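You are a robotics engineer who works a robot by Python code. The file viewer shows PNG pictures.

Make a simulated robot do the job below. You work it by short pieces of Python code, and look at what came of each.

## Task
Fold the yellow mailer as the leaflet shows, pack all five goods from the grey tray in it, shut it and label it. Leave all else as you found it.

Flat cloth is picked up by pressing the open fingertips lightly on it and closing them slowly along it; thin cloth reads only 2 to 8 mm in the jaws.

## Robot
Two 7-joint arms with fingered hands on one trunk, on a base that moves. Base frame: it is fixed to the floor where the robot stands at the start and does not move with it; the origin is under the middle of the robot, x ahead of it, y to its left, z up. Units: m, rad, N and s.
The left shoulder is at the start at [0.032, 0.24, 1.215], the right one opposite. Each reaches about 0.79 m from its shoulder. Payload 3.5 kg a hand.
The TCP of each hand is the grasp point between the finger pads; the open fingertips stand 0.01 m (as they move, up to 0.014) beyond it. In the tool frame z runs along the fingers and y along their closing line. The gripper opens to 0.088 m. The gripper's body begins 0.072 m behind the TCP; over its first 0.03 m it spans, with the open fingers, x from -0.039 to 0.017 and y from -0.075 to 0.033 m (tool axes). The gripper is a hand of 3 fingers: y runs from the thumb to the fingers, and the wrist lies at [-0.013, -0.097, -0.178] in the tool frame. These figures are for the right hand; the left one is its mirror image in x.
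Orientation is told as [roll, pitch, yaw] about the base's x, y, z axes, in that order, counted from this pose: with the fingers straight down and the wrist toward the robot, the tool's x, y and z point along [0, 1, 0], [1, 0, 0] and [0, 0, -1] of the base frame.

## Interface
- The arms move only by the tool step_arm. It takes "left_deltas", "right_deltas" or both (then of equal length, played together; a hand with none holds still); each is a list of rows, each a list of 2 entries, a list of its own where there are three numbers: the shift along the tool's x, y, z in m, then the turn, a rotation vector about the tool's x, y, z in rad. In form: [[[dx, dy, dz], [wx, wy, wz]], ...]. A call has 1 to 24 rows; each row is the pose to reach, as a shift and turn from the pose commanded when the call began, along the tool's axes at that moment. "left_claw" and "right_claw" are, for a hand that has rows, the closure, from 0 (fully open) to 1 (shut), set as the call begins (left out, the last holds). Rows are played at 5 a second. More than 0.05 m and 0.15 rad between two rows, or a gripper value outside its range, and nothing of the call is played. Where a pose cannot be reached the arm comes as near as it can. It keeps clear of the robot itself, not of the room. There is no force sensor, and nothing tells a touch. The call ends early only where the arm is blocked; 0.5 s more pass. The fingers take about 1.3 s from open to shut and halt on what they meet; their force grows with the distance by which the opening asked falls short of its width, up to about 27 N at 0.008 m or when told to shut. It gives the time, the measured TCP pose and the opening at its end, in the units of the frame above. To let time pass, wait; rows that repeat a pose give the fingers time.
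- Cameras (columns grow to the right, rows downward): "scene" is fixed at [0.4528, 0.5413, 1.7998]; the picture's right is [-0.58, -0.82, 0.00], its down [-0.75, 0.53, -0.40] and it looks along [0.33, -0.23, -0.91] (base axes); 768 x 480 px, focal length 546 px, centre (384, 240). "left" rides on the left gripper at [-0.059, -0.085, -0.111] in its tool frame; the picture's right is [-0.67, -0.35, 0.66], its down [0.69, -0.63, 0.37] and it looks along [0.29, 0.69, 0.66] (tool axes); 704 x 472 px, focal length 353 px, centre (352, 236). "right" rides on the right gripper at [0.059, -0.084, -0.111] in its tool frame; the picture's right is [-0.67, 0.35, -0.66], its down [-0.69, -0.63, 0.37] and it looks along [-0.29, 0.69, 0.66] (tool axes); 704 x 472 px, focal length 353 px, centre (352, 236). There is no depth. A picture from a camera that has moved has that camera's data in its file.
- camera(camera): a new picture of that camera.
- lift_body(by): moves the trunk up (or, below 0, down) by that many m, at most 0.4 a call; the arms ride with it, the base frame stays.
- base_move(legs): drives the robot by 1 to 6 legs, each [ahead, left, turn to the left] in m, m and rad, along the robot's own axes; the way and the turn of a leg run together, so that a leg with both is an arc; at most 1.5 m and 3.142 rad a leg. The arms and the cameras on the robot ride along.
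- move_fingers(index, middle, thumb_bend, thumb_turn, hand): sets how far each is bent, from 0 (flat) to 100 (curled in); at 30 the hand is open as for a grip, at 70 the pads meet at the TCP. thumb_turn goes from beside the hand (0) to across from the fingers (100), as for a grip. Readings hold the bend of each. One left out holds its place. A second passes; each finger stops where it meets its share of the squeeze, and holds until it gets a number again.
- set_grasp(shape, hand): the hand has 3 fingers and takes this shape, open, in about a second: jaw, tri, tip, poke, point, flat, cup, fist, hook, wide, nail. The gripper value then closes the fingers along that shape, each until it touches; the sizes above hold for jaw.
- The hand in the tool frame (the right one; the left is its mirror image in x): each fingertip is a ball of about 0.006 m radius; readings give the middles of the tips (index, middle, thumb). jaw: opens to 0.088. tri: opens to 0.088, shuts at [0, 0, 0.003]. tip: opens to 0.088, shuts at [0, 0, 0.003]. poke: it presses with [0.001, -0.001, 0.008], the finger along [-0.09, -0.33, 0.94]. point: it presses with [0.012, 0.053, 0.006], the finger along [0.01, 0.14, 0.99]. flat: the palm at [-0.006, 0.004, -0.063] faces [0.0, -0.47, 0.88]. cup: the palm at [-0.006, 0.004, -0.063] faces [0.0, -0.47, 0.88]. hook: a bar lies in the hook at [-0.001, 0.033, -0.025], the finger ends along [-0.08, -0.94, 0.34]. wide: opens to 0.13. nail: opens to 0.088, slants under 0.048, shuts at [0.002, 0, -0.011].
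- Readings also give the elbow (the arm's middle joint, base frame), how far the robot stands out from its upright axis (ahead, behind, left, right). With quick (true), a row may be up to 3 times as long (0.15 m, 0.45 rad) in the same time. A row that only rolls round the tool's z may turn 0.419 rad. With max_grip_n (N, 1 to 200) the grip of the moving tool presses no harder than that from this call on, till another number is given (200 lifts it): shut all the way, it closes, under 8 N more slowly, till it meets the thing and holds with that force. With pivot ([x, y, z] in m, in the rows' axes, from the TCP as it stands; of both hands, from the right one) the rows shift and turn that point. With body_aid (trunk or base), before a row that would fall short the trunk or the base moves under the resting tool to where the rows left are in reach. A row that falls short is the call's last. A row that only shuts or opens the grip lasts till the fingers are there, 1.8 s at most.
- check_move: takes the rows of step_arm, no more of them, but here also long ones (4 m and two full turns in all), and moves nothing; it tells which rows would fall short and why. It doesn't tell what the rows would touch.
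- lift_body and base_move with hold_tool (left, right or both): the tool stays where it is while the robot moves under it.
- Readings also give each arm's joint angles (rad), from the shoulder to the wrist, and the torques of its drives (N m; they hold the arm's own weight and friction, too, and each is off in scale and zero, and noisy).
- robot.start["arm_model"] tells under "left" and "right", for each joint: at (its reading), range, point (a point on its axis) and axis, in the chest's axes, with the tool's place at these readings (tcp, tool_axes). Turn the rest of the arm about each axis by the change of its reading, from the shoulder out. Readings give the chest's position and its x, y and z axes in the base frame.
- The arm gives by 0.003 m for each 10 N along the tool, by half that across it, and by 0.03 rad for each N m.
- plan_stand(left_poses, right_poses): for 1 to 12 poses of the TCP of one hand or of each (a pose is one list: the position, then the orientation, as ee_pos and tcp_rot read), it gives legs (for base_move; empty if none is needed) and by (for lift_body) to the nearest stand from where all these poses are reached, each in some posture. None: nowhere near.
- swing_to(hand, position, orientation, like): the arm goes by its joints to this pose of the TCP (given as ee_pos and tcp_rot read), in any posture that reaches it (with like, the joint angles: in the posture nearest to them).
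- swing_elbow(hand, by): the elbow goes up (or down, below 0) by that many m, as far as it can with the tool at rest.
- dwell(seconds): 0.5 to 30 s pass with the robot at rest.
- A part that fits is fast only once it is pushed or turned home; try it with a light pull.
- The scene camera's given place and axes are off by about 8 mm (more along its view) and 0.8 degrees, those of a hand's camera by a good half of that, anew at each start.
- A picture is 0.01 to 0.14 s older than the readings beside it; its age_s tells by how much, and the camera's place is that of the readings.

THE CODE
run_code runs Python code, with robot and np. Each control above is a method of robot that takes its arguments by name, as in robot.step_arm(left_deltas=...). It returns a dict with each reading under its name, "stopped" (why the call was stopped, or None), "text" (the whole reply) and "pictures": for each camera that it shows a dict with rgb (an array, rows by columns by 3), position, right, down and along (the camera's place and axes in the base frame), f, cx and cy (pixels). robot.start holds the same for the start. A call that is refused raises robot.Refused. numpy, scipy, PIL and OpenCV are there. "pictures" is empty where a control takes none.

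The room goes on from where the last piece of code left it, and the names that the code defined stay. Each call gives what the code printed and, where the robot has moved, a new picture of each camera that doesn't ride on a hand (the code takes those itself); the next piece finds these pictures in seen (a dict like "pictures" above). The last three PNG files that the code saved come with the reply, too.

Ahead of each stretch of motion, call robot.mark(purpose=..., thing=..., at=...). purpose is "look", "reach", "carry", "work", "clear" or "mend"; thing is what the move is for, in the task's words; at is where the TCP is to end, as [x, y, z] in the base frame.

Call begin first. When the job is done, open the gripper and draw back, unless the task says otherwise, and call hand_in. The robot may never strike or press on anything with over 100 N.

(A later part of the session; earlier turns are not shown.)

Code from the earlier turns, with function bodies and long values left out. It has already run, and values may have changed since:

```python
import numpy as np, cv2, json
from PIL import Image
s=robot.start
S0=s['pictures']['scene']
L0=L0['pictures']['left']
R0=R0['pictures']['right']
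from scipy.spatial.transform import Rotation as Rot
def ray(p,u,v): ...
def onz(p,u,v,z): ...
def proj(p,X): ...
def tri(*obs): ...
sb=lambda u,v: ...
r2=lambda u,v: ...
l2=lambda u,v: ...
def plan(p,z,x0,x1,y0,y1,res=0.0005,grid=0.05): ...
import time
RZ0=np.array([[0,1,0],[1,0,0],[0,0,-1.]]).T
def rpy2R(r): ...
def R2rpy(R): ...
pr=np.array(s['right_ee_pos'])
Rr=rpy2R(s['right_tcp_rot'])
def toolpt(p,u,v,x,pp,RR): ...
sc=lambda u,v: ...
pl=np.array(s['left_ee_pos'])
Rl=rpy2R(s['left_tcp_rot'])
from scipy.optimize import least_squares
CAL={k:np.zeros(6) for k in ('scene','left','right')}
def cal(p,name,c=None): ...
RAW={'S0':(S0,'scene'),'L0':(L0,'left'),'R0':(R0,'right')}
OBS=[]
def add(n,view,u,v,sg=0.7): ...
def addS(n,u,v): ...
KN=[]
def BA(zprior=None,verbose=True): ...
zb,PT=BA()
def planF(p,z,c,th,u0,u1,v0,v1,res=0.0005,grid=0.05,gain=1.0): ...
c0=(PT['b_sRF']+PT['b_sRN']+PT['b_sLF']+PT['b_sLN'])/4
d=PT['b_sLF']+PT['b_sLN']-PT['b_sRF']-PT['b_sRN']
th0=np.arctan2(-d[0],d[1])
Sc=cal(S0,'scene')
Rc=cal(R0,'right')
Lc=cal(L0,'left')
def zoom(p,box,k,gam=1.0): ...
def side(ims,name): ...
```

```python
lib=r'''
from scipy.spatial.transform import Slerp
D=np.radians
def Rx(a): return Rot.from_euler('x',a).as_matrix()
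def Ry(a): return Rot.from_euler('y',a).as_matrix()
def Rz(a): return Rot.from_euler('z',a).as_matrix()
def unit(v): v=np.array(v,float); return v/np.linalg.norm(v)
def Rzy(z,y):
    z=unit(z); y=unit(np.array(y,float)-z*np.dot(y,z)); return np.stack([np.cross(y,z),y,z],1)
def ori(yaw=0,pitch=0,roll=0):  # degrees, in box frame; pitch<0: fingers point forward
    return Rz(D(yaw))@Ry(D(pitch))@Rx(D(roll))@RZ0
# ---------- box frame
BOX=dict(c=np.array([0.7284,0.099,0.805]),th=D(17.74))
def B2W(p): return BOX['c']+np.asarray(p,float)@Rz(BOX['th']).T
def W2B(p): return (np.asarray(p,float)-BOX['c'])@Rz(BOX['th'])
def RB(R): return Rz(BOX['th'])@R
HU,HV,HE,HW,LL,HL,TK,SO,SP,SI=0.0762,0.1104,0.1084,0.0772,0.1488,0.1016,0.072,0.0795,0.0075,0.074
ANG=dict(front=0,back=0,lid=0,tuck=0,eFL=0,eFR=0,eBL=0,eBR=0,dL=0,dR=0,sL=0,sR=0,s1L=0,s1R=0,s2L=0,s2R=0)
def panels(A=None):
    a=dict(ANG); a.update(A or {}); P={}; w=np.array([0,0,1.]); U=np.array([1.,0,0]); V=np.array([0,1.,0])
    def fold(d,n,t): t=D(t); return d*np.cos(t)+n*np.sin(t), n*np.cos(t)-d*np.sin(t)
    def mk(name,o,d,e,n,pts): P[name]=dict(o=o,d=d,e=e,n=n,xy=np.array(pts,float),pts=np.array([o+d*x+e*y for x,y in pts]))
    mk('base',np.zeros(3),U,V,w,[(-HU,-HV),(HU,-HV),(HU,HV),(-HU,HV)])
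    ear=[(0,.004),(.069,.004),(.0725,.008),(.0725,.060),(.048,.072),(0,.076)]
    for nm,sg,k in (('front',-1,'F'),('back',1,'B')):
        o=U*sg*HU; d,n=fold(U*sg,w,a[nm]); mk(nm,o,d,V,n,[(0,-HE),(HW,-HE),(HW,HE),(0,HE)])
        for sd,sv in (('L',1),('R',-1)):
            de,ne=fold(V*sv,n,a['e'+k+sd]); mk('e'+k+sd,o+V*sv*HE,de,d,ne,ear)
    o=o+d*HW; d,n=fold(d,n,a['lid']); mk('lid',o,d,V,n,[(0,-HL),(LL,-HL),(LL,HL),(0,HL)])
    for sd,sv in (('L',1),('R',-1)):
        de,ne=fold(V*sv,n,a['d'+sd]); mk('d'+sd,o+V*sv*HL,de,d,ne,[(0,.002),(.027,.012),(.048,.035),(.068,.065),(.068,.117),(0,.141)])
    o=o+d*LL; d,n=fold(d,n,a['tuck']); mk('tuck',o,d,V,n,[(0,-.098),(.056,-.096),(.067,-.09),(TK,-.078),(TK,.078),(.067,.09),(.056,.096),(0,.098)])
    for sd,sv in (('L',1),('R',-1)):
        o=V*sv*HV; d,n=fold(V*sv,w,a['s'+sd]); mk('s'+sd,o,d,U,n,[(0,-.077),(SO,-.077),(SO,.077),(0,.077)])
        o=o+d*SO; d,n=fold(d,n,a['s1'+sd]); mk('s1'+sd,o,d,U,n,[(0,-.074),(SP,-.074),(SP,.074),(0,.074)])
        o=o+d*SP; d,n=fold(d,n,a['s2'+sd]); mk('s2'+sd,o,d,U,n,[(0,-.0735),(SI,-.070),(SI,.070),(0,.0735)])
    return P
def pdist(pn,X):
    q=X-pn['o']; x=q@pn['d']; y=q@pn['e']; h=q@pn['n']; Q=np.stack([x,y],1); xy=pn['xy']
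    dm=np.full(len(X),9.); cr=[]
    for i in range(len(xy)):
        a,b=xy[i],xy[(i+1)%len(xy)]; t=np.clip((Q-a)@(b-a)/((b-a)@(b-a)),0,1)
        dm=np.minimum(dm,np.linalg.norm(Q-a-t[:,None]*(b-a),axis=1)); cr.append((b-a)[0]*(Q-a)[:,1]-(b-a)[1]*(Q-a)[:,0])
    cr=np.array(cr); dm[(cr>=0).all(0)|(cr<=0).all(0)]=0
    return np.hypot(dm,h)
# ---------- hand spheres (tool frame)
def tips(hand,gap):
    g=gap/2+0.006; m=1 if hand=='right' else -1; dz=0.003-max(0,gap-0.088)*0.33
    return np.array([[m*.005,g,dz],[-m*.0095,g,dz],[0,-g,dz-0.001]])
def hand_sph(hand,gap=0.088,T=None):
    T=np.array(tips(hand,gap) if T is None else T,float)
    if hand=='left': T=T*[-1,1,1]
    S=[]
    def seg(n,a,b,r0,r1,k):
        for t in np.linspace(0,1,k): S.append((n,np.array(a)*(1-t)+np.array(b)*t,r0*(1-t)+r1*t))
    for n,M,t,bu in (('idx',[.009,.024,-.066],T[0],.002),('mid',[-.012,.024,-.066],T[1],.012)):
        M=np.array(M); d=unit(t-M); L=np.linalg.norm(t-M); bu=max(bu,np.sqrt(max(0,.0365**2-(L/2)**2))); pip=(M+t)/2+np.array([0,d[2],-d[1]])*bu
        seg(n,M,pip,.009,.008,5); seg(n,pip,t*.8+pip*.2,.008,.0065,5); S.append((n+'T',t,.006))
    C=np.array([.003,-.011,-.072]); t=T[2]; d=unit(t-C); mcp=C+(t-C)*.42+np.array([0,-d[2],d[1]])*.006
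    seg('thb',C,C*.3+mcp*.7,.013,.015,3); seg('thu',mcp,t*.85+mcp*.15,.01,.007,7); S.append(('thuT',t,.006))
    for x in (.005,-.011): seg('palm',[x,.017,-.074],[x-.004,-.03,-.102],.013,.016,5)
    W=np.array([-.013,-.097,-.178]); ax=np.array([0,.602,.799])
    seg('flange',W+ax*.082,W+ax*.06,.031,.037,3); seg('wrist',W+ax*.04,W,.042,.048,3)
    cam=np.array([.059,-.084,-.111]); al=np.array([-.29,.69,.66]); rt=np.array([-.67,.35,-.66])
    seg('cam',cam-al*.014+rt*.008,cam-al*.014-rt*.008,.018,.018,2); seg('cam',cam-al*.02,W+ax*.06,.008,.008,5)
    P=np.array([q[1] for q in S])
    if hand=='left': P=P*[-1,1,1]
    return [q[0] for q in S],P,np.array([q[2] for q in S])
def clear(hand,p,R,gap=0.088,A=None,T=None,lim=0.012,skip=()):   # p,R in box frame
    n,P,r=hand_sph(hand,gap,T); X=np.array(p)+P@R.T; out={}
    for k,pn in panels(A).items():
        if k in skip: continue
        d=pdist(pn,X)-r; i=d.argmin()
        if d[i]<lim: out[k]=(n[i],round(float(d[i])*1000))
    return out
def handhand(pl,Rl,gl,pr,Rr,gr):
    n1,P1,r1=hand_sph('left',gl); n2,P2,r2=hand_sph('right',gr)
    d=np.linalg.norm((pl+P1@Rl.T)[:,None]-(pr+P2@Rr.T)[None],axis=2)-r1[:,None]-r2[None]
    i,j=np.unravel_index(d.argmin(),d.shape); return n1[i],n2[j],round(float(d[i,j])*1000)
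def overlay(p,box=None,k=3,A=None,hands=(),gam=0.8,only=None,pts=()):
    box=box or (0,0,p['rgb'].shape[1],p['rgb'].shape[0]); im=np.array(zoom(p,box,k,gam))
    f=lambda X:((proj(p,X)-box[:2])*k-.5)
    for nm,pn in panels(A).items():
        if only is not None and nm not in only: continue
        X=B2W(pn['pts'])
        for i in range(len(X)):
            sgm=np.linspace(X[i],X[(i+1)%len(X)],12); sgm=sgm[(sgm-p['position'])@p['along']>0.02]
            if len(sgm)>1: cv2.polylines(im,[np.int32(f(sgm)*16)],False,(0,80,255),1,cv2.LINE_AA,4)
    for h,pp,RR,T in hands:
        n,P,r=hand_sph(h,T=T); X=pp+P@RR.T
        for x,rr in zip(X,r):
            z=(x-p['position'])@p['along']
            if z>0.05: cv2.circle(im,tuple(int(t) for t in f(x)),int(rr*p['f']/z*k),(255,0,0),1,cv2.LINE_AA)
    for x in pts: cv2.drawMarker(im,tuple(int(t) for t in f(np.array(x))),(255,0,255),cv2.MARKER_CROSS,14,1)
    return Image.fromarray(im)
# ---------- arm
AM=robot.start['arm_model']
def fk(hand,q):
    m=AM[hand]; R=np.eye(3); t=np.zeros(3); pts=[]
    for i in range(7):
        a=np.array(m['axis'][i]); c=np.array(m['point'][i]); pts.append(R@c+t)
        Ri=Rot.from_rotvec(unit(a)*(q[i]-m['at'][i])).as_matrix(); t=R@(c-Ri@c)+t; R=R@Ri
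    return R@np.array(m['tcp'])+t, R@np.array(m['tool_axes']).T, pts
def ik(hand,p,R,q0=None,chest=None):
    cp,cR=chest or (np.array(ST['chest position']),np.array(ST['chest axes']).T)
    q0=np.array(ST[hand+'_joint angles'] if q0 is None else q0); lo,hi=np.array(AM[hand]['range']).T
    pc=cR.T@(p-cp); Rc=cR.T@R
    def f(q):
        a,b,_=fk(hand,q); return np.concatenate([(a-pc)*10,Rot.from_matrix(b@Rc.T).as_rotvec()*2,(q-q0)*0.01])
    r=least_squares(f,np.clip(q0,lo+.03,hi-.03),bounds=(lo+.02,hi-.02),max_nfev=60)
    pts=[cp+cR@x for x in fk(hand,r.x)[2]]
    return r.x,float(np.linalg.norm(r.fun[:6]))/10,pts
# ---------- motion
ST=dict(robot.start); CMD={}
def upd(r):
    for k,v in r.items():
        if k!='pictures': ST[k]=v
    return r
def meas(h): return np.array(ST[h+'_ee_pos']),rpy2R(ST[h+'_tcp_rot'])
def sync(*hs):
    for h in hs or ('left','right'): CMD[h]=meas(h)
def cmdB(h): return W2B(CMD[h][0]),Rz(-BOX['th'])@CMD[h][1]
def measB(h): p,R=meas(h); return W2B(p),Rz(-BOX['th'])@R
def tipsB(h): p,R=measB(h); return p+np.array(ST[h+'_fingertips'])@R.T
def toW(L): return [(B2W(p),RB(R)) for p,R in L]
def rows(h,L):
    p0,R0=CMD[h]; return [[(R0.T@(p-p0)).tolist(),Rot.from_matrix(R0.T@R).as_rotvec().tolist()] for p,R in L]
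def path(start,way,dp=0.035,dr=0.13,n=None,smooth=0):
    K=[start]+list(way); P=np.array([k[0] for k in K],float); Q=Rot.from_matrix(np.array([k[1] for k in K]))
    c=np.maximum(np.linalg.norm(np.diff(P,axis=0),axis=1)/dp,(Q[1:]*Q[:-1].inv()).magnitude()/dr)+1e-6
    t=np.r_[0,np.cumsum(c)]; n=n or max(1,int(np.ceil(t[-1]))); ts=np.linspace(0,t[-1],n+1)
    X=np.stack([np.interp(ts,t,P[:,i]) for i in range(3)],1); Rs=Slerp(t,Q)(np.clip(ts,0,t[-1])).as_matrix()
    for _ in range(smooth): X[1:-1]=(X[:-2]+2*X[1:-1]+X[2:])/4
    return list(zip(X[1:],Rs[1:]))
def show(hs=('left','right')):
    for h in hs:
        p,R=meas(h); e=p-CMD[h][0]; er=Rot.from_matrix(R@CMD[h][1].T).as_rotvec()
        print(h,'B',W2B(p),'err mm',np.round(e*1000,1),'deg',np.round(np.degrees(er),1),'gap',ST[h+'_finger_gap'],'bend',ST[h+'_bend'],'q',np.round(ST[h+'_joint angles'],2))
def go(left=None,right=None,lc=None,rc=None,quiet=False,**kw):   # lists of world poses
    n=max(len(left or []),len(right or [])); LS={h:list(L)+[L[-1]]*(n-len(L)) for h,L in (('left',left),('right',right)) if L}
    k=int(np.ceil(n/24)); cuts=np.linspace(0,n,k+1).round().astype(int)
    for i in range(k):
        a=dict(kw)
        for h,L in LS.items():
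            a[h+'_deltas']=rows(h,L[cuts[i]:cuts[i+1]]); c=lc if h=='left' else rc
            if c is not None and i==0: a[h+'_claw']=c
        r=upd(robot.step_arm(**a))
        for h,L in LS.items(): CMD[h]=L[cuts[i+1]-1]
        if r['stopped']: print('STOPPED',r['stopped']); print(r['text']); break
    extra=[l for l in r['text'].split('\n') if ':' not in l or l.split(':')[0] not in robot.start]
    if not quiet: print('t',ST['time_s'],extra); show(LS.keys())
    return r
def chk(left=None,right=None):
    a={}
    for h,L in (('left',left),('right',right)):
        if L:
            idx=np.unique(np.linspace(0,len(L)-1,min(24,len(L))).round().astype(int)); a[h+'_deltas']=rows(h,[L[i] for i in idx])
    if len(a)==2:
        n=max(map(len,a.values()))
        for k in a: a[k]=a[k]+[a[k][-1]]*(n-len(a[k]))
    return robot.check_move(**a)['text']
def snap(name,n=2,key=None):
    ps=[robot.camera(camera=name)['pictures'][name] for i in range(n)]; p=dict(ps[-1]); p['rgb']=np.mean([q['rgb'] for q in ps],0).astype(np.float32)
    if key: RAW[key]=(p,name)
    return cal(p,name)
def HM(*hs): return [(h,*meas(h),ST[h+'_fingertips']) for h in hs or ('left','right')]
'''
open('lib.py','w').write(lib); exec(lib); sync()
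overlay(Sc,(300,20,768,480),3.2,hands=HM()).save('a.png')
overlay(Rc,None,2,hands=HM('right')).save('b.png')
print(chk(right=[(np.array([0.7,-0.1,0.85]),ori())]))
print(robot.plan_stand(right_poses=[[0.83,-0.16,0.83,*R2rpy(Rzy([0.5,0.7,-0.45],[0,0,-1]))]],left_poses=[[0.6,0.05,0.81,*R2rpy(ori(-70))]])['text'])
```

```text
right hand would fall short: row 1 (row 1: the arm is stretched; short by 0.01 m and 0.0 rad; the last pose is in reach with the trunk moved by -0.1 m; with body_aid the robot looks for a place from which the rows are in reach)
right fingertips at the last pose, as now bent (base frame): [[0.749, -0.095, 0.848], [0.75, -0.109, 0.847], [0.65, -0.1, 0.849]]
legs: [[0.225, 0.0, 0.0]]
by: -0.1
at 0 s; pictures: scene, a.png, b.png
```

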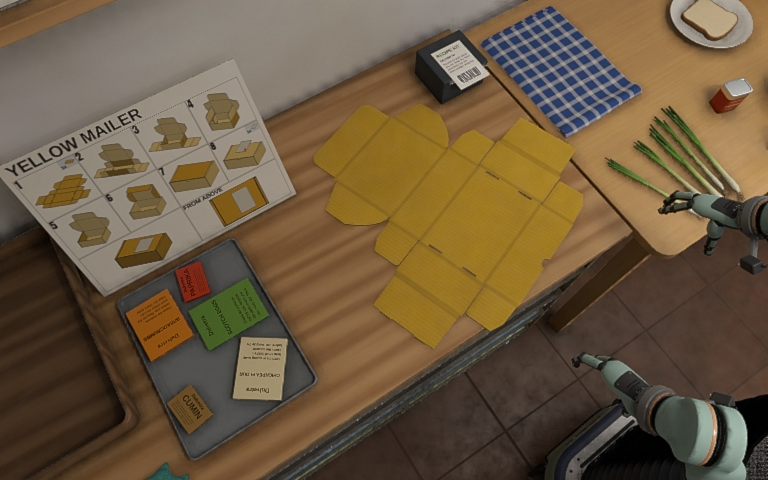

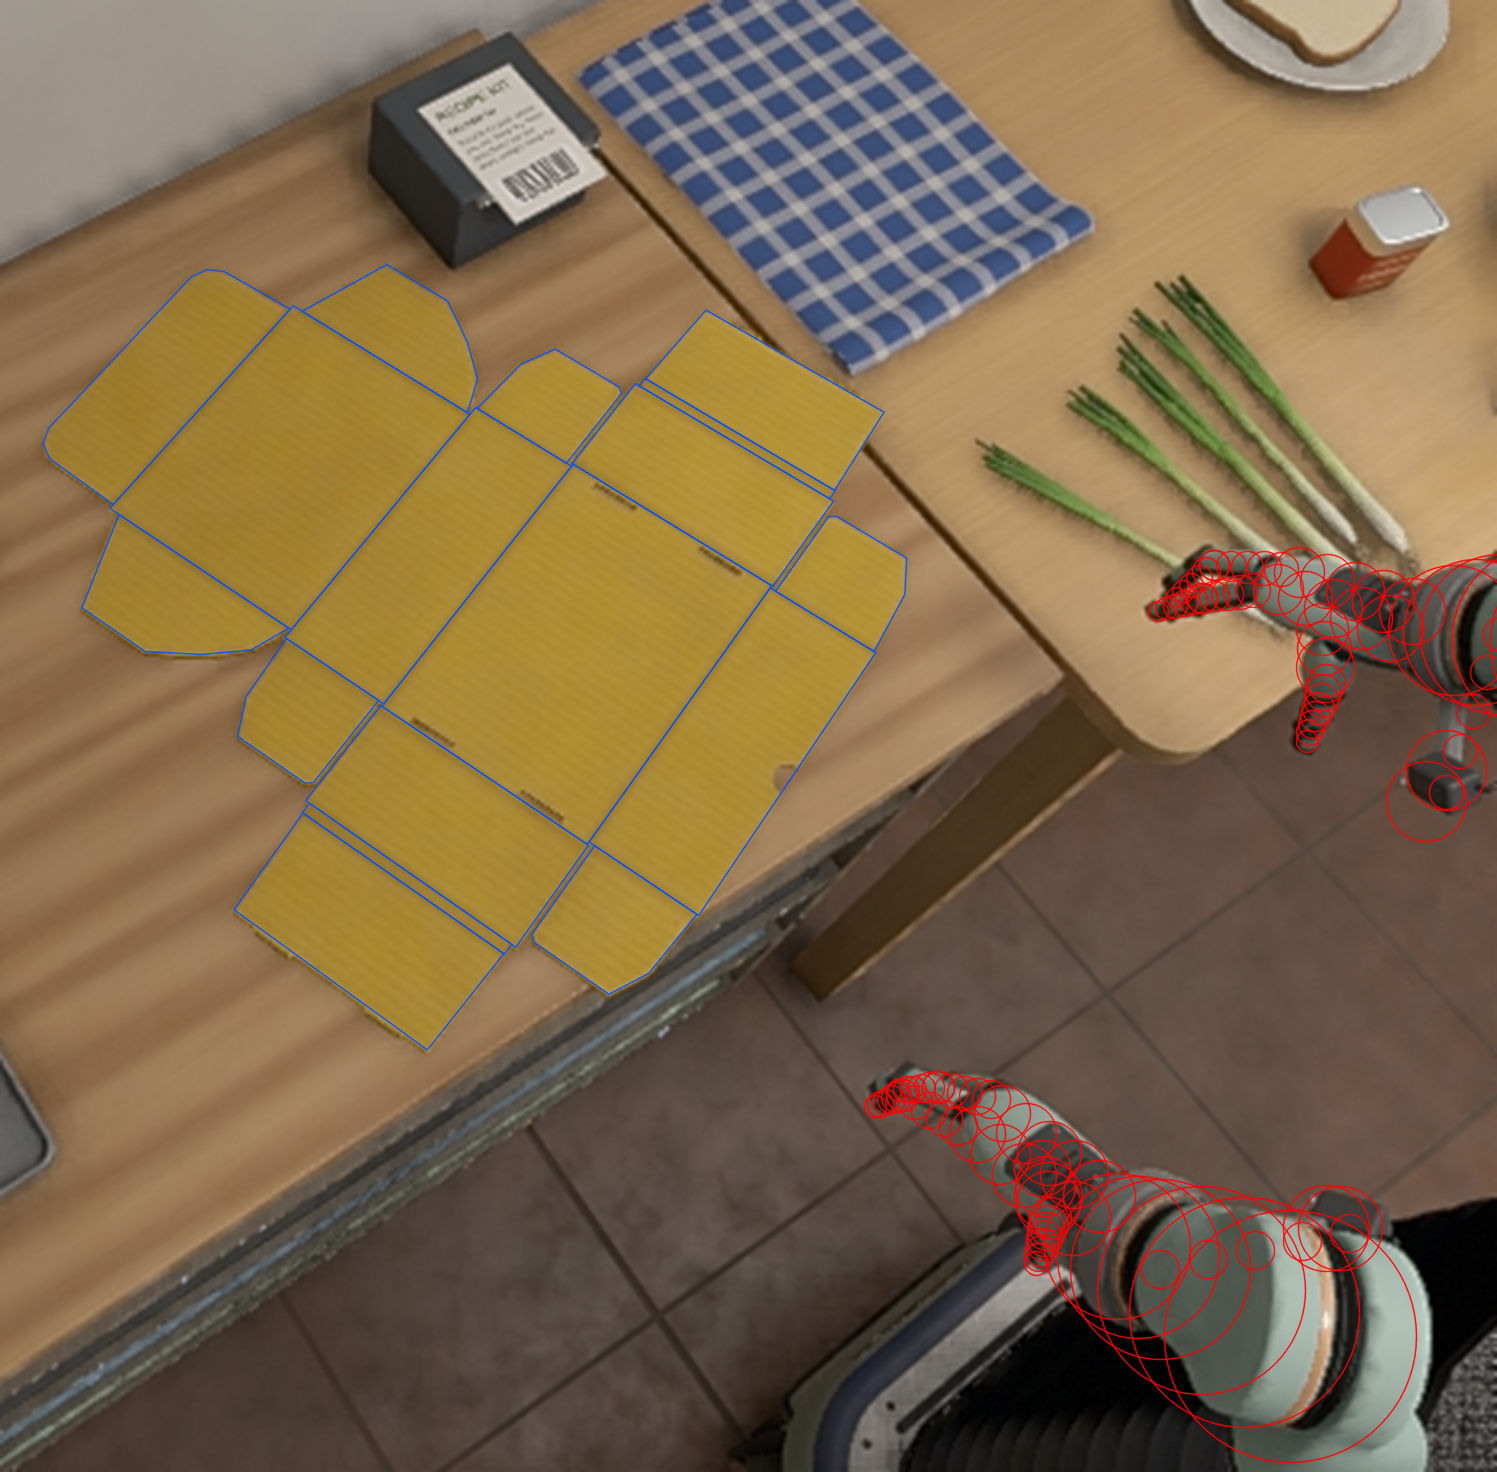

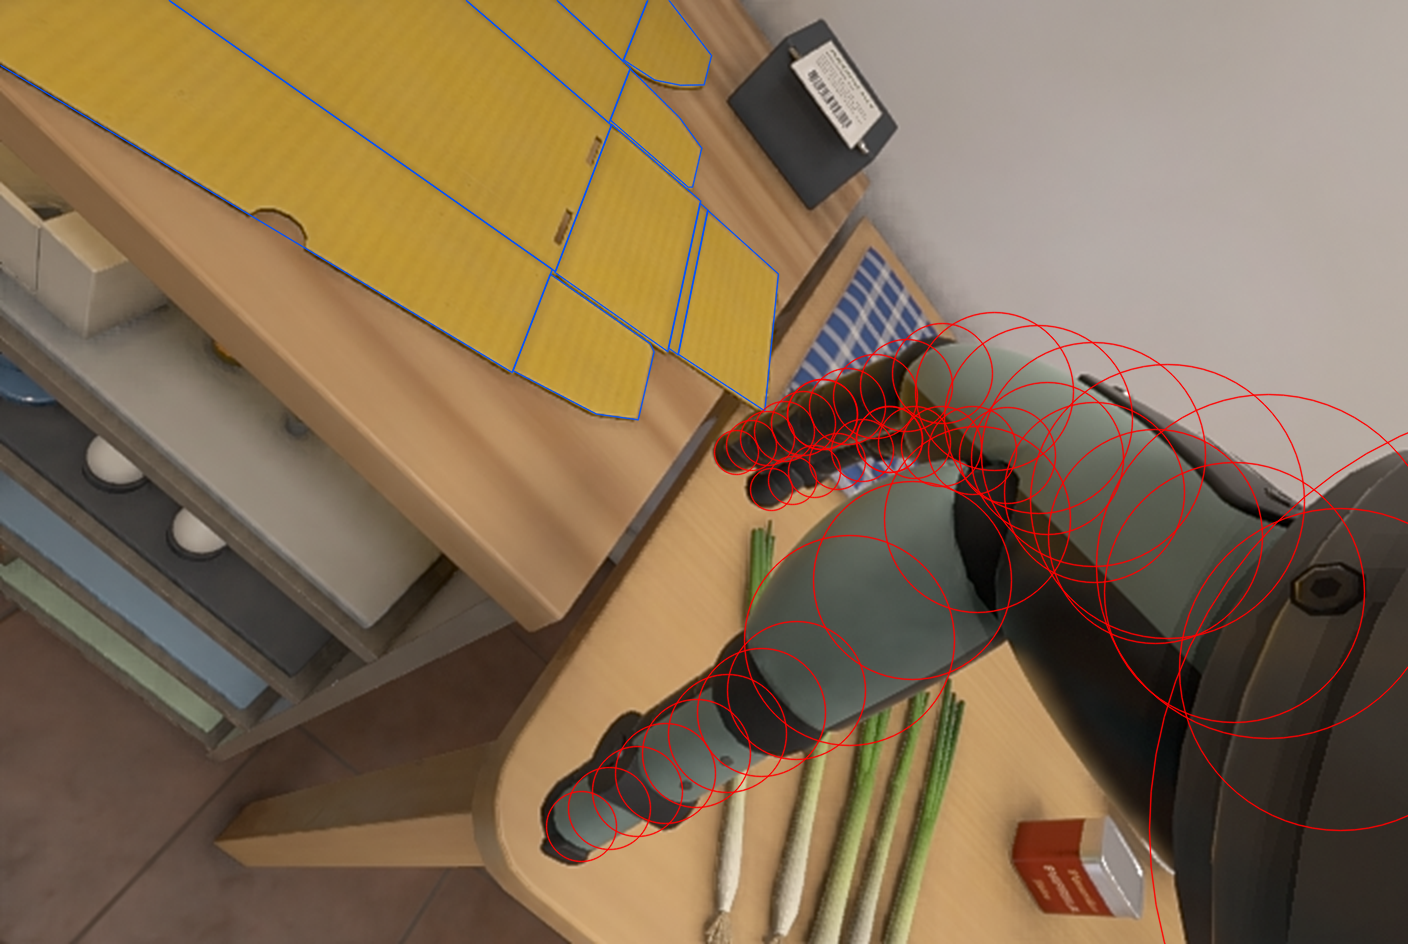

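```python
print('leg foot',onz(Sc,556.5,332.5,0),onz(Sc,547,322,0))
print('cab foot',onz(Rc,108,379,0),onz(Lc,684,245,0),onz(Lc,388,437,0))
print('front edge',[onz(Sc,u,v,0.803)[:2] for u,v in ((630,232),(556,280),(487.5,329),(300,449))],[onz(Rc,u/2,v/2,0.803)[:2] for u,v in ((560,612),(300,375),(100,190))],[onz(Lc,u/2,v/2,0.803)[:2] for u,v in ((1110,0),(850,260))])
print('right edge',[onz(Sc,u,v,0.803)[:2] for u,v in ((631,229),(572,161),(530,121),(488,72))],[onz(Rc,u/2,v/2,0.803)[:2] for u,v in ((563,612),(722,392),(777,312),(862,195))])
Image.fromarray(planF(Sc,0.803,(0,0),0,0.5,1.05,-0.3,0.4,res=0.0005,gain=1.3)).save('a.png')
```

```text
leg foot [ 0.4852 -0.1998  0.    ] [ 0.5307 -0.1983  0.    ]
cab foot [ 0.5519 -0.1289  0.    ] [ 0.5515 -0.1415  0.    ] [0.6002 0.7939 0.    ]
front edge [array([ 0.5364, -0.1326]), array([0.5469, 0.06  ]), array([0.5493, 0.2313]), array([0.574 , 0.6291])] [array([ 0.5361, -0.1367]), array([0.5407, 0.0038]), array([0.5443, 0.092 ])] [array([ 0.5424, -0.0388]), array([0.5483, 0.1061])]
right edge [array([ 0.5399, -0.1392]), array([ 0.7277, -0.1533]), array([ 0.8582, -0.1491]), array([ 1.0186, -0.1616])] [array([ 0.5371, -0.1379]), array([ 0.7273, -0.1489]), array([ 0.8423, -0.1538]), array([ 1.1239, -0.1698])]
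at 0 s; pictures: a.png
```

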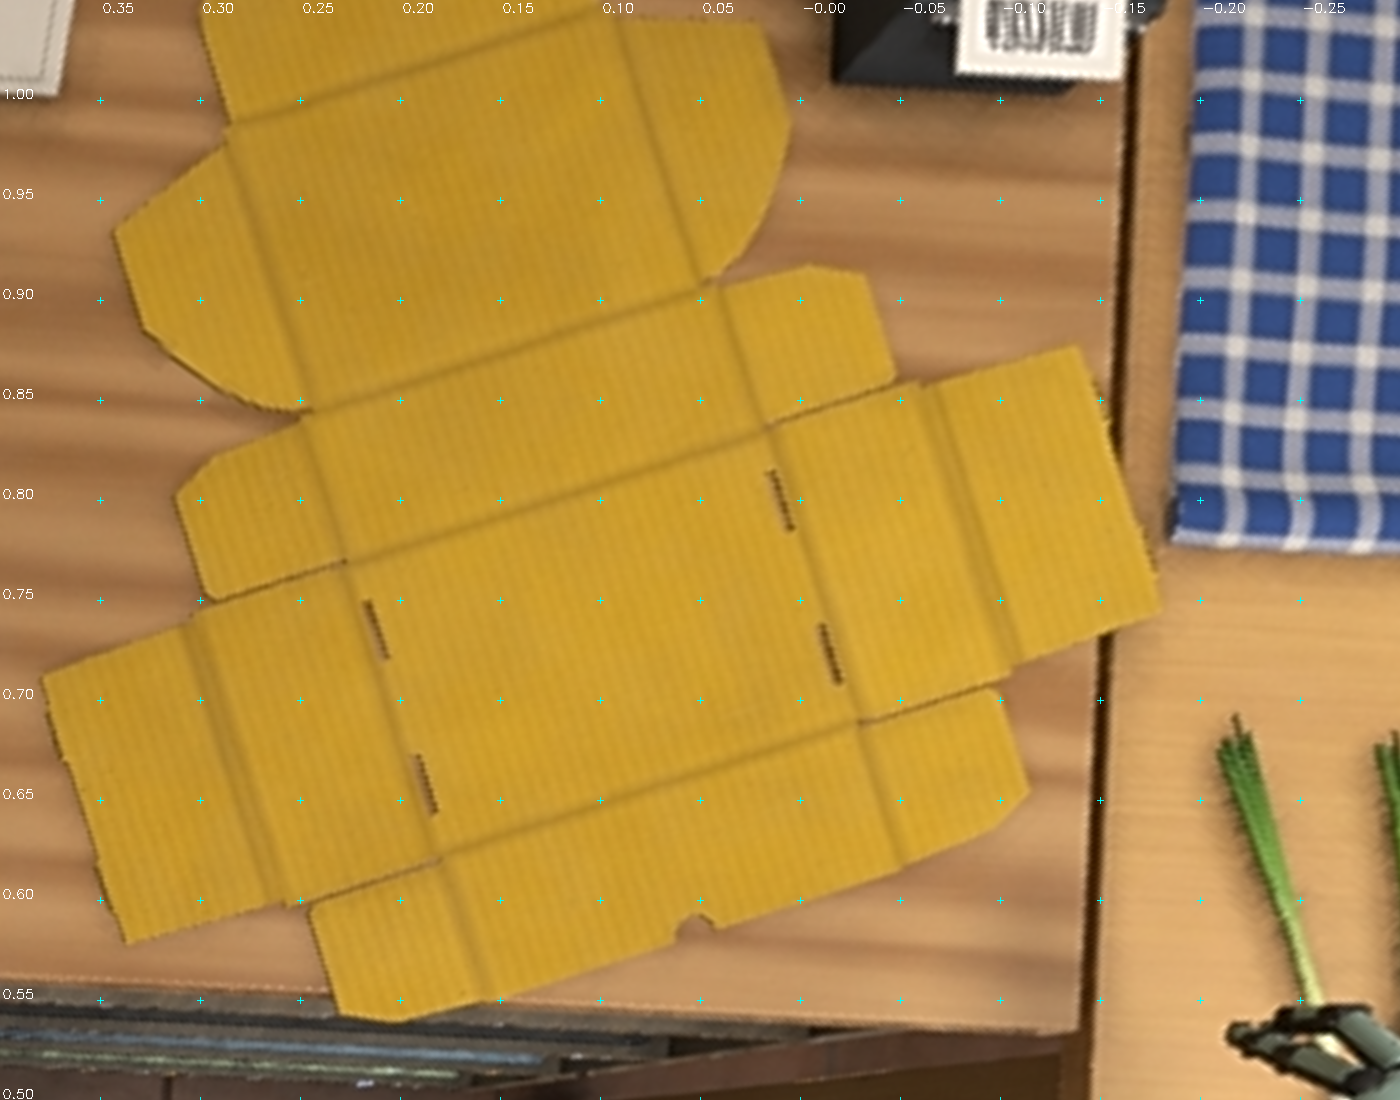

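```python
BC=np.array([0.5335,-0.138,0.803]);BTH=-0.049
def W2N(p): return (np.asarray(p)-BC)@Rz(BTH)
def N2W(p): return BC+Rz(BTH)@np.array(p)
BOX0=dict(BOX); TGT=dict(c=N2W([0.054,0.141,0.002]),th=BTH); print(TGT)
def chest_at(x,y,h,dz=0):
    return (np.array([x,y,0])+Rz(h)@np.array([-0.009,0.0015,1.2176+dz]),Rz(h)@np.array(s['chest axes']).T)
def at_tip(tip,R,pt): return (np.array(pt,float)-R@np.array(tip),R)
def lidpose(th,sd,v,al,be,gap=0.03,off=0.007,hand='right'):
    t=D(th); d=np.array([np.cos(t),0,np.sin(t)]); n=np.array([-np.sin(t),0,np.cos(t)]); V=np.array([0,1.,0])*(1 if hand=='right' else -1)
    z=(np.sin(D(al))*d+np.cos(D(al))*V)*np.cos(D(be))-n*np.sin(D(be)); R=Rzy(z,-n)
    return at_tip(tips(hand,gap)[:2].mean(0),R,np.array([HU,v,0])+d*sd-n*off)
def frontpose(th,r,v,R,gap=0.0):
    t=D(th); d=np.array([-np.cos(t),0,np.sin(t)]); n=np.array([np.sin(t),0,np.cos(t)])
    return at_tip(tips('right',gap)[:2].mean(0),R,np.array([-HU,v,0])+d*r-n*0.008)
def iktest(hand,L,ch,q=None):
    q=np.array(ST[hand+'_joint angles']) if q is None else q
    for p,R in L:
        q,e,pts=ik(hand,p,R,q,ch); print('  ',np.round(q,2),'err %.4f'%e,'elbow',np.round(pts[3],2),'wrist',np.round(pts[6],2))
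    return q
ch=chest_at(0.2,0.02,-0.03)
BOX.update(BOX0); print('left'); ql=iktest('left',toW([(np.array([0.005,0.05,0.0]),ori(-50))]),ch)
BOX.update(TGT); ql=iktest('left',toW([(np.array([0.005,0.05,0.0]),ori(-50))]),ch,ql)
print('front'); FW=[frontpose(t,0.058,-0.06,ori(40,pt)) for t,pt in ((-25,-50),(20,-48),(60,-42),(95,-35),(125,-30))]
q=iktest('right',toW(FW),ch)
for (p,R),t in zip(FW,(0,25,60,95,125)): print(clear('right',p,R,0,dict(front=t)),handhand(np.array([0.005,0.05,0.0]),ori(-50),0.088,p,R,0),clear('left',np.array([0.005,0.05,0.009]),ori(-50),0.088,dict(front=t),skip=('base',)))
print('lid'); LW=[(np.array([0.0,-0.2,0.13]),ori(60,-10,30))]+[lidpose(*a) for a in ((60,.16,-.22,10,10),(20,.16,-.2,35,25),(0,.16,-.18,42,32),(-2,.16,-.15,42,32),(15,.16,-.125,38,18),(45,.16,-.125,25,8),(90,.16,-.125,-5,4),(125,.16,-.125,-25,4))]
q=iktest('right',toW(LW),ch,q)
BOX.update(BOX0)
```

```text
{'c': array([0.5943, 0.0002, 0.805 ]), 'th': -0.049}
left
   [ 0.4   0.09 -0.08  1.52  0.75 -1.43  0.06] err 0.0000 elbow [0.37 0.27 0.94] wrist [0.67 0.19 0.94]
   [ 0.19  0.04 -0.35  1.8   0.82 -1.56  0.  ] err 0.0000 elbow [0.3  0.26 0.92] wrist [0.57 0.11 0.94]
front
   [-0.38  0.43 -0.64  1.76 -0.21  0.44  0.05] err 0.0000 elbow [ 0.1  -0.32  0.96] wrist [ 0.35 -0.15  0.81]
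   [-0.44  0.49 -0.65  1.99 -0.16  0.24  0.11] err 0.0000 elbow [ 0.08 -0.34  0.97] wrist [ 0.35 -0.15  0.86]
   [-0.38  0.55 -0.65  2.18 -0.02 -0.12  0.23] err 0.0000 elbow [ 0.1  -0.35  0.97] wrist [ 0.37 -0.15  0.91]
   [-0.23  0.57 -0.65  2.24  0.16 -0.46  0.34] err 0.0000 elbow [ 0.15 -0.36  0.96] wrist [ 0.41 -0.15  0.94]
   [-0.09  0.57 -0.65  2.2   0.28 -0.63  0.39] err 0.0000 elbow [ 0.19 -0.37  0.95] wrist [ 0.45 -0.14  0.94]
{'front': ('idx', -6)} ('cam', 'idx', 159) {}
{'front': ('idx', -7)} ('cam', 'idx', 136) {}
{'front': ('mid', -6)} ('cam', 'idx', 118) {}
{'front': ('midT', -3)} ('idx', 'idxT', 111) {}
{'front': ('midT', -2)} ('idx', 'idx', 90) {'front': ('thb', 4)}
lid
   [ 0.38  0.88 -0.29  1.72  2.26 -1.55 -0.08] err 0.0000 elbow [ 0.33 -0.44  1.04] wrist [ 0.61 -0.31  1.03]
   [ 0.39  0.97 -0.58  1.56  2.44 -0.39  0.74] err 0.0000 elbow [ 0.33 -0.45  1.05] wrist [ 0.63 -0.34  0.97]
   [ 1.44  0.89 -2.08  1.33  2.84  0.02  1.72] err 0.0000 elbow [ 0.5  -0.38  1.21] wrist [ 0.71 -0.27  0.96]
   [ 1.46  0.54 -2.24  0.83  2.84 -0.6   2.49] err 0.0000 elbow [ 0.53 -0.29  1.18] wrist [ 0.76 -0.23  0.94]
   [ 1.44  0.46 -2.23  0.74  2.84 -0.68  2.57] err 0.0000 elbow [ 0.53 -0.26  1.16] wrist [ 0.77 -0.2   0.94]
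   [ 1.42  0.72 -2.07  1.26  2.46  0.1   2.21] err 0.0000 elbow [ 0.52 -0.34  1.19] wrist [ 0.72 -0.21  0.94]
   [ 1.28  0.92 -1.96  1.51  1.66  0.67  1.99] err 0.0000 elbow [ 0.48 -0.4   1.17] wrist [ 0.66 -0.24  0.94]
   [ 1.11  1.18 -1.84  1.87  1.33  0.88  0.98] err 0.0000 elbow [ 0.42 -0.46  1.18] wrist [ 0.57 -0.26  0.97]
   [ 0.72  1.17 -1.67  2.01  1.14  1.16 -0.04] err 0.0000 elbow [ 0.36 -0.47  1.12] wrist [ 0.47 -0.24  0.92]
at 0 s; pictures: none, as the robot has not moved
```

```python
robot.mark(purpose='reach',thing='yellow mailer',at=B2W([0.012,0.05,0.003]).tolist())
r=upd(robot.base_move(legs=[[0.2,0.025,-0.03]])); sync(); print(r['stopped'],ST['robot x, y, heading'],ST['chest position'],ST['stands out'])
L1=snap('left',2,'L1');R1=snap('right',2,'R1')
RP=ori(-65,1.5)
go(left=path(CMD['left'],toW([(np.array([0.0,0.055,0.07]),ori(-55,1.5)),(np.array([0.012,0.05,0.025]),RP)]),smooth=1))
L2=snap('left',2,'L2');S2=snap('scene',3,'S2')
overlay(L1,None,2).save('a.png');overlay(R1,None,2).save('b.png');overlay(L2,None,2).save('c.png')
```

```text
None [0.2006, 0.0215, -0.028] [0.1958, 0.0228, 1.2165] [0.534, 0.249, 0.3, 0.304]
t 4.8 ["left joints allow a turn about the tool's z of: [1.571, -1.222]"]
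left B [0.0081 0.0497 0.0273] err mm [-3.6 -1.5  2.3] deg [-0.   0.2  0.4] gap 0.0876 bend [30.0, 30.0, 30.0, 97.0] q [ 0.5   0.3  -0.24  1.52  1.1  -1.52  0.02]
at 5 s; pictures: scene, a.png, b.png, c.png
```

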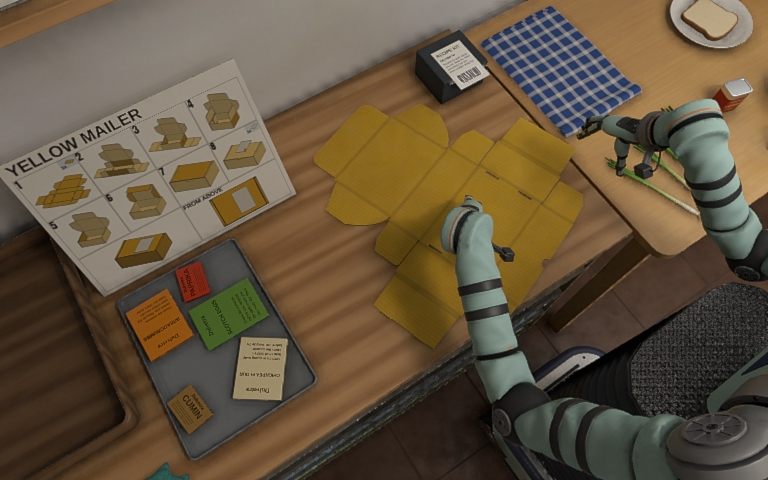

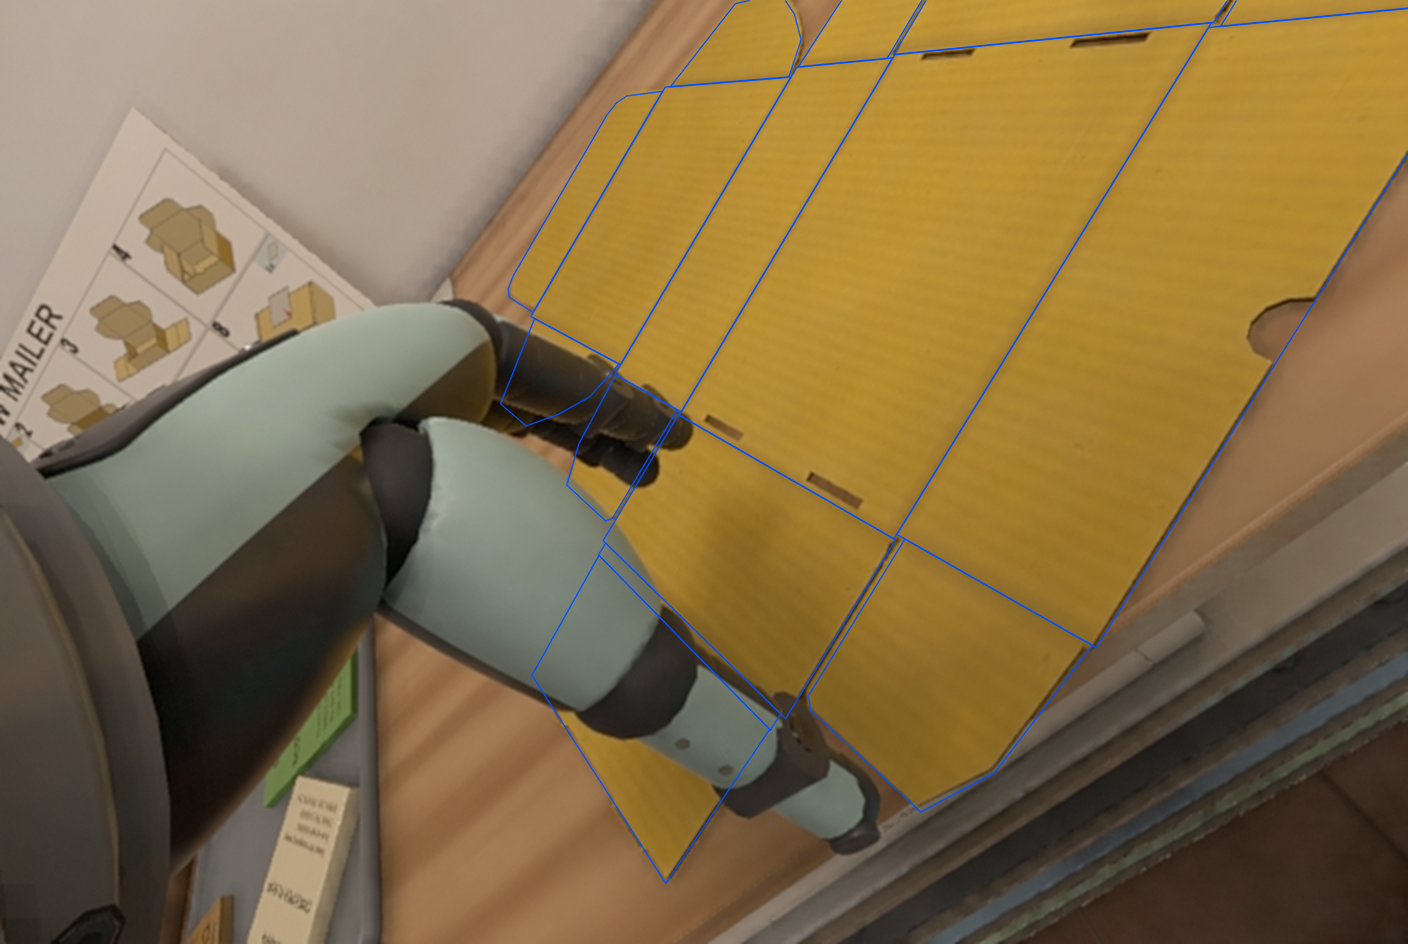

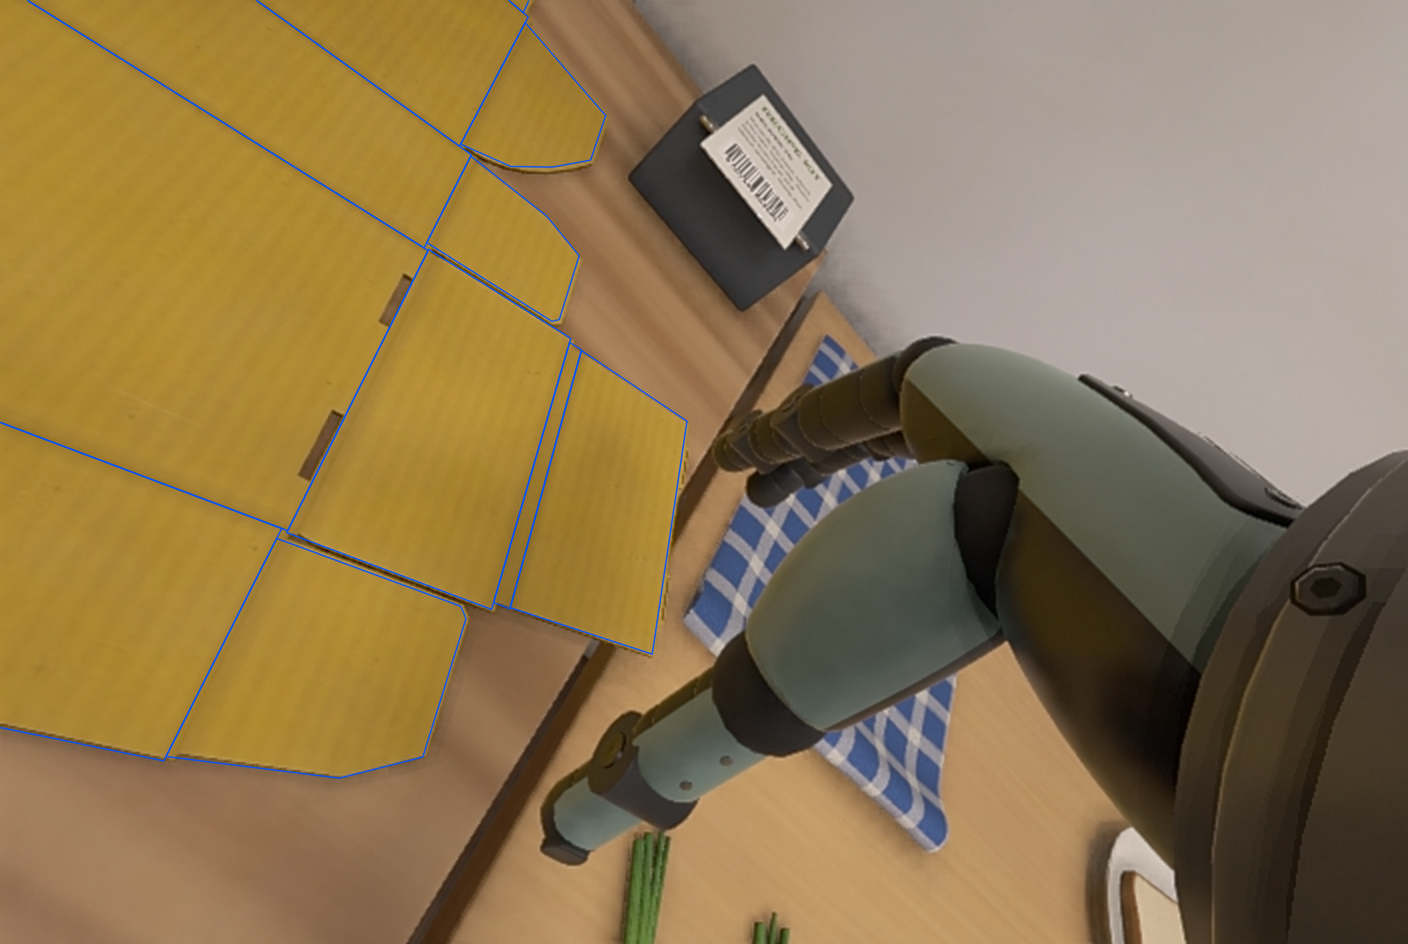

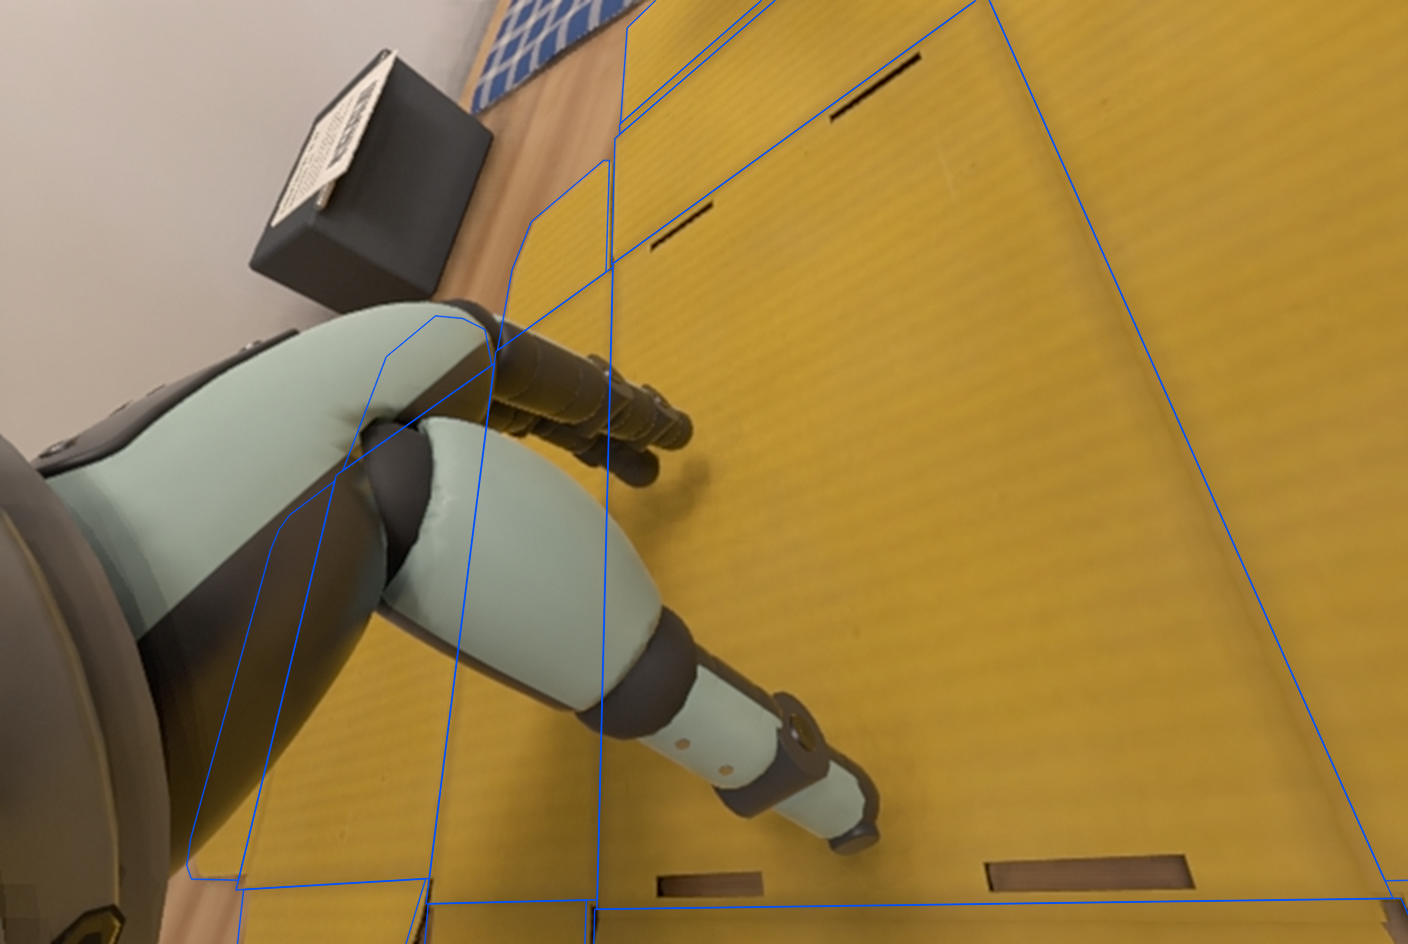

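```python
for vw,dd in dict(L2=dict(b_sLN=(1088,874),b_sLF=(708,885),b_sRF=(681,226),b_sRN=(874,88),disp=(437,291),lab1=(331,175)),
  L1=dict(b_sLF=(723,427),b_sLN=(833,490),b_sRF=(947,55),b_sRN=(1109,41),b_nR=(1316,298),b_nL=(1270,362),lfTR=(133,108)),
  R1=dict(b_sRF=(396,300),b_sRN=(322,444),b_e1=(422,757),b_iRN=(652,655),b_iRF=(687,421),lab1=(701,145),lab2=(786,248),lab3=(763,94),lab4=(831,183),disp=(629,177))).items():
    for n,(u,v) in dd.items():
        if (vw,n)!=('L2','lab1'): add(n,vw,u/2,v/2,1.0)
zb,PT=BA()
c0=(PT['b_sRF']+PT['b_sRN']+PT['b_sLF']+PT['b_sLN'])/4
d=PT['b_sLF']+PT['b_sLN']-PT['b_sRF']-PT['b_sRN']; th0=np.arctan2(-d[0],d[1]); print(c0,np.degrees(th0),np.linalg.norm(d)/2)
for k in ('lab1','lab2','lab3','lab4','disp'): print(k,PT[k])
r=robot.camera(camera='left'); print(r.keys()); print(r['pictures']['left']['position'], RAW['L2'][0]['position'])
p,R=meas('left'); print(p+R@np.array([-0.059,-0.085,-0.111]))
print(robot.check_move(left_deltas=[[[0,0,0],[0,0,0]]])['text']); print(p+np.array(ST['left_fingertips'])@R.T, ST['left_joint torques'])
```

```text
{'scene': array([-0.002 ,  0.0002, -0.011 ,  0.0012,  0.0026,  0.0039]), 'left': array([-0.0006,  0.0043, -0.0008, -0.0001,  0.0054,  0.0021]), 'right': array([ 0.0019,  0.0006, -0.0067, -0.0004,  0.0006,  0.0103])} zb 0.803458089948281 +- 0.0014965788079298221 rms 0.5922683880206113 2.251381146595255
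[0.7306 0.0988 0.8034] 17.563995412184507 0.21327269960396197
lab1 [ 0.9771 -0.0376  0.8719]
lab2 [ 0.9731 -0.1139  0.8727]
lab3 [ 1.0945 -0.0447  0.8738]
lab4 [ 1.0868 -0.1197  0.8743]
disp [ 1.0114 -0.02    0.8014]
dict_keys(['stopped', 'text', 'taken', 'pictures'])
[0.6251 0.1691 0.9463] [0.6251 0.1691 0.9463]
[0.6221 0.1684 0.9458]
every row is in reach
left fingertips at the last pose, as now bent (base frame): [[0.753, 0.111, 0.828], [0.764, 0.12, 0.827], [0.69, 0.187, 0.832]]
[[0.7514 0.1095 0.8292]
 [0.7622 0.119  0.8276]
 [0.6865 0.1854 0.8332]] [11.45, 1.68, 1.93, 4.39, 0.17, 0.27, 0.03]
at 5 s; pictures: scene
```

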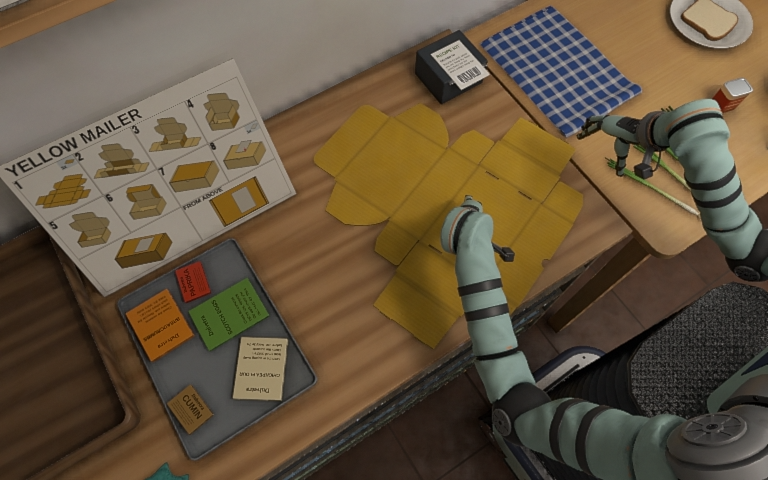

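```python
import re
BOX.update(c=c0.copy(),th=th0); BOX0=dict(BOX); BC[2]=0.8016; BC[0]+=0.001
def _tips(h,d,w=(0,0,0)):
    t=robot.check_move(**{h+'_deltas':[[list(map(float,d)),list(map(float,w))]]})['text']
    l=[x for x in t.split('\n') if x.startswith(h+' fingertips')][0]
    return np.array(json.loads(l[l.index('[['):]))
def truecmd(h,set_=True):
    T=np.array(ST[h+'_fingertips']); A=[];Bq=[]
    for d in ([0.0003,0,0],[0.2,0.0005,0],[-0.2,0,0.0004],[0,0.2,0],[0.0005,-0.2,0],[0,0,-0.2]):
        A.append(T+d); Bq.append(_tips(h,d))
    A=np.vstack(A);Bq=np.vstack(Bq); R=Rot.align_vectors(Bq-Bq.mean(0),A-A.mean(0))[0].as_matrix(); p=Bq.mean(0)-R@A.mean(0)
    print(h,'cmd fix mm',np.round((p-CMD[h][0])*1000,1),'deg',np.round(np.degrees(Rot.from_matrix(R@CMD[h][1].T).as_rotvec()),2))
    if set_: CMD[h]=(p,R)
    return p,R
CAMT={'left':np.array([-0.059,-0.085,-0.111]),'right':np.array([0.059,-0.084,-0.111])}
def camtcp(h):
    q=robot.camera(camera=h)['pictures'][h]; return np.array(q['position'])-CMD[h][1]@CAMT[h]
t0=time.time(); truecmd('left'); truecmd('right'); print(time.time()-t0)
show(); print(camtcp('left')-CMD['left'][0],camtcp('right')-CMD['right'][0])
RP=ori(-65,-1.5)
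go(left=toW([(np.array([0.012,0.05,z]),RP) for z in (0.014,0.009,0.0065,0.0065)]))
print(camtcp('left')-CMD['left'][0],ST['left_joint torques'],ST['left_fingertips'],tipsB('left'))
```

```text
left cmd fix mm [-1.2  0.   1.5] deg [0.03 0.06 0.08]
right cmd fix mm [-0.9  0.3  1.9] deg [ 0.02  0.02 -0.04]
2.70330548286438
left B [0.006  0.0506 0.0289] err mm [-2.4 -1.5  0.8] deg [-0.   0.1  0.3] gap 0.0876 bend [30.0, 30.0, 30.0, 97.0] q [ 0.5   0.3  -0.24  1.52  1.1  -1.52  0.02]
right B [-0.1207 -0.1725  0.1517] err mm [ 0.6 -0.1 -1.9] deg [-0.1 -0.   0. ] gap 0.0875 bend [30.0, 30.0, 30.0, 97.0] q [ 0.46 -0.08 -0.2   2.03  0.59 -2.22  1.04]
[ 0.0007 -0.0012  0.0015] [ 0.0002  0.0007 -0.0032]
t 5.7 ["left joints allow a turn about the tool's z of: [1.396, -1.047]"]
left B [0.0124 0.049  0.0081] err mm [ 0.7 -0.9  1.6] deg [-0.1  0.1  0.1] gap 0.0877 bend [30.0, 30.0, 30.0, 97.0] q [ 0.47  0.29 -0.23  1.46  1.08 -1.38 -0.11]
[ 0.0012 -0.0011  0.0023] [9.94, 1.97, 1.58, 3.68, 0.19, 0.23, -0.04] [[-0.0047, 0.0495, 0.0017], [0.0097, 0.05, 0.0033], [-0.0002, -0.0503, 0.0005]] [[ 0.0291  0.0021  0.0077]
 [ 0.0424  0.0077  0.0061]
 [-0.0091  0.0944  0.0063]]
at 6 s; pictures: scene
```

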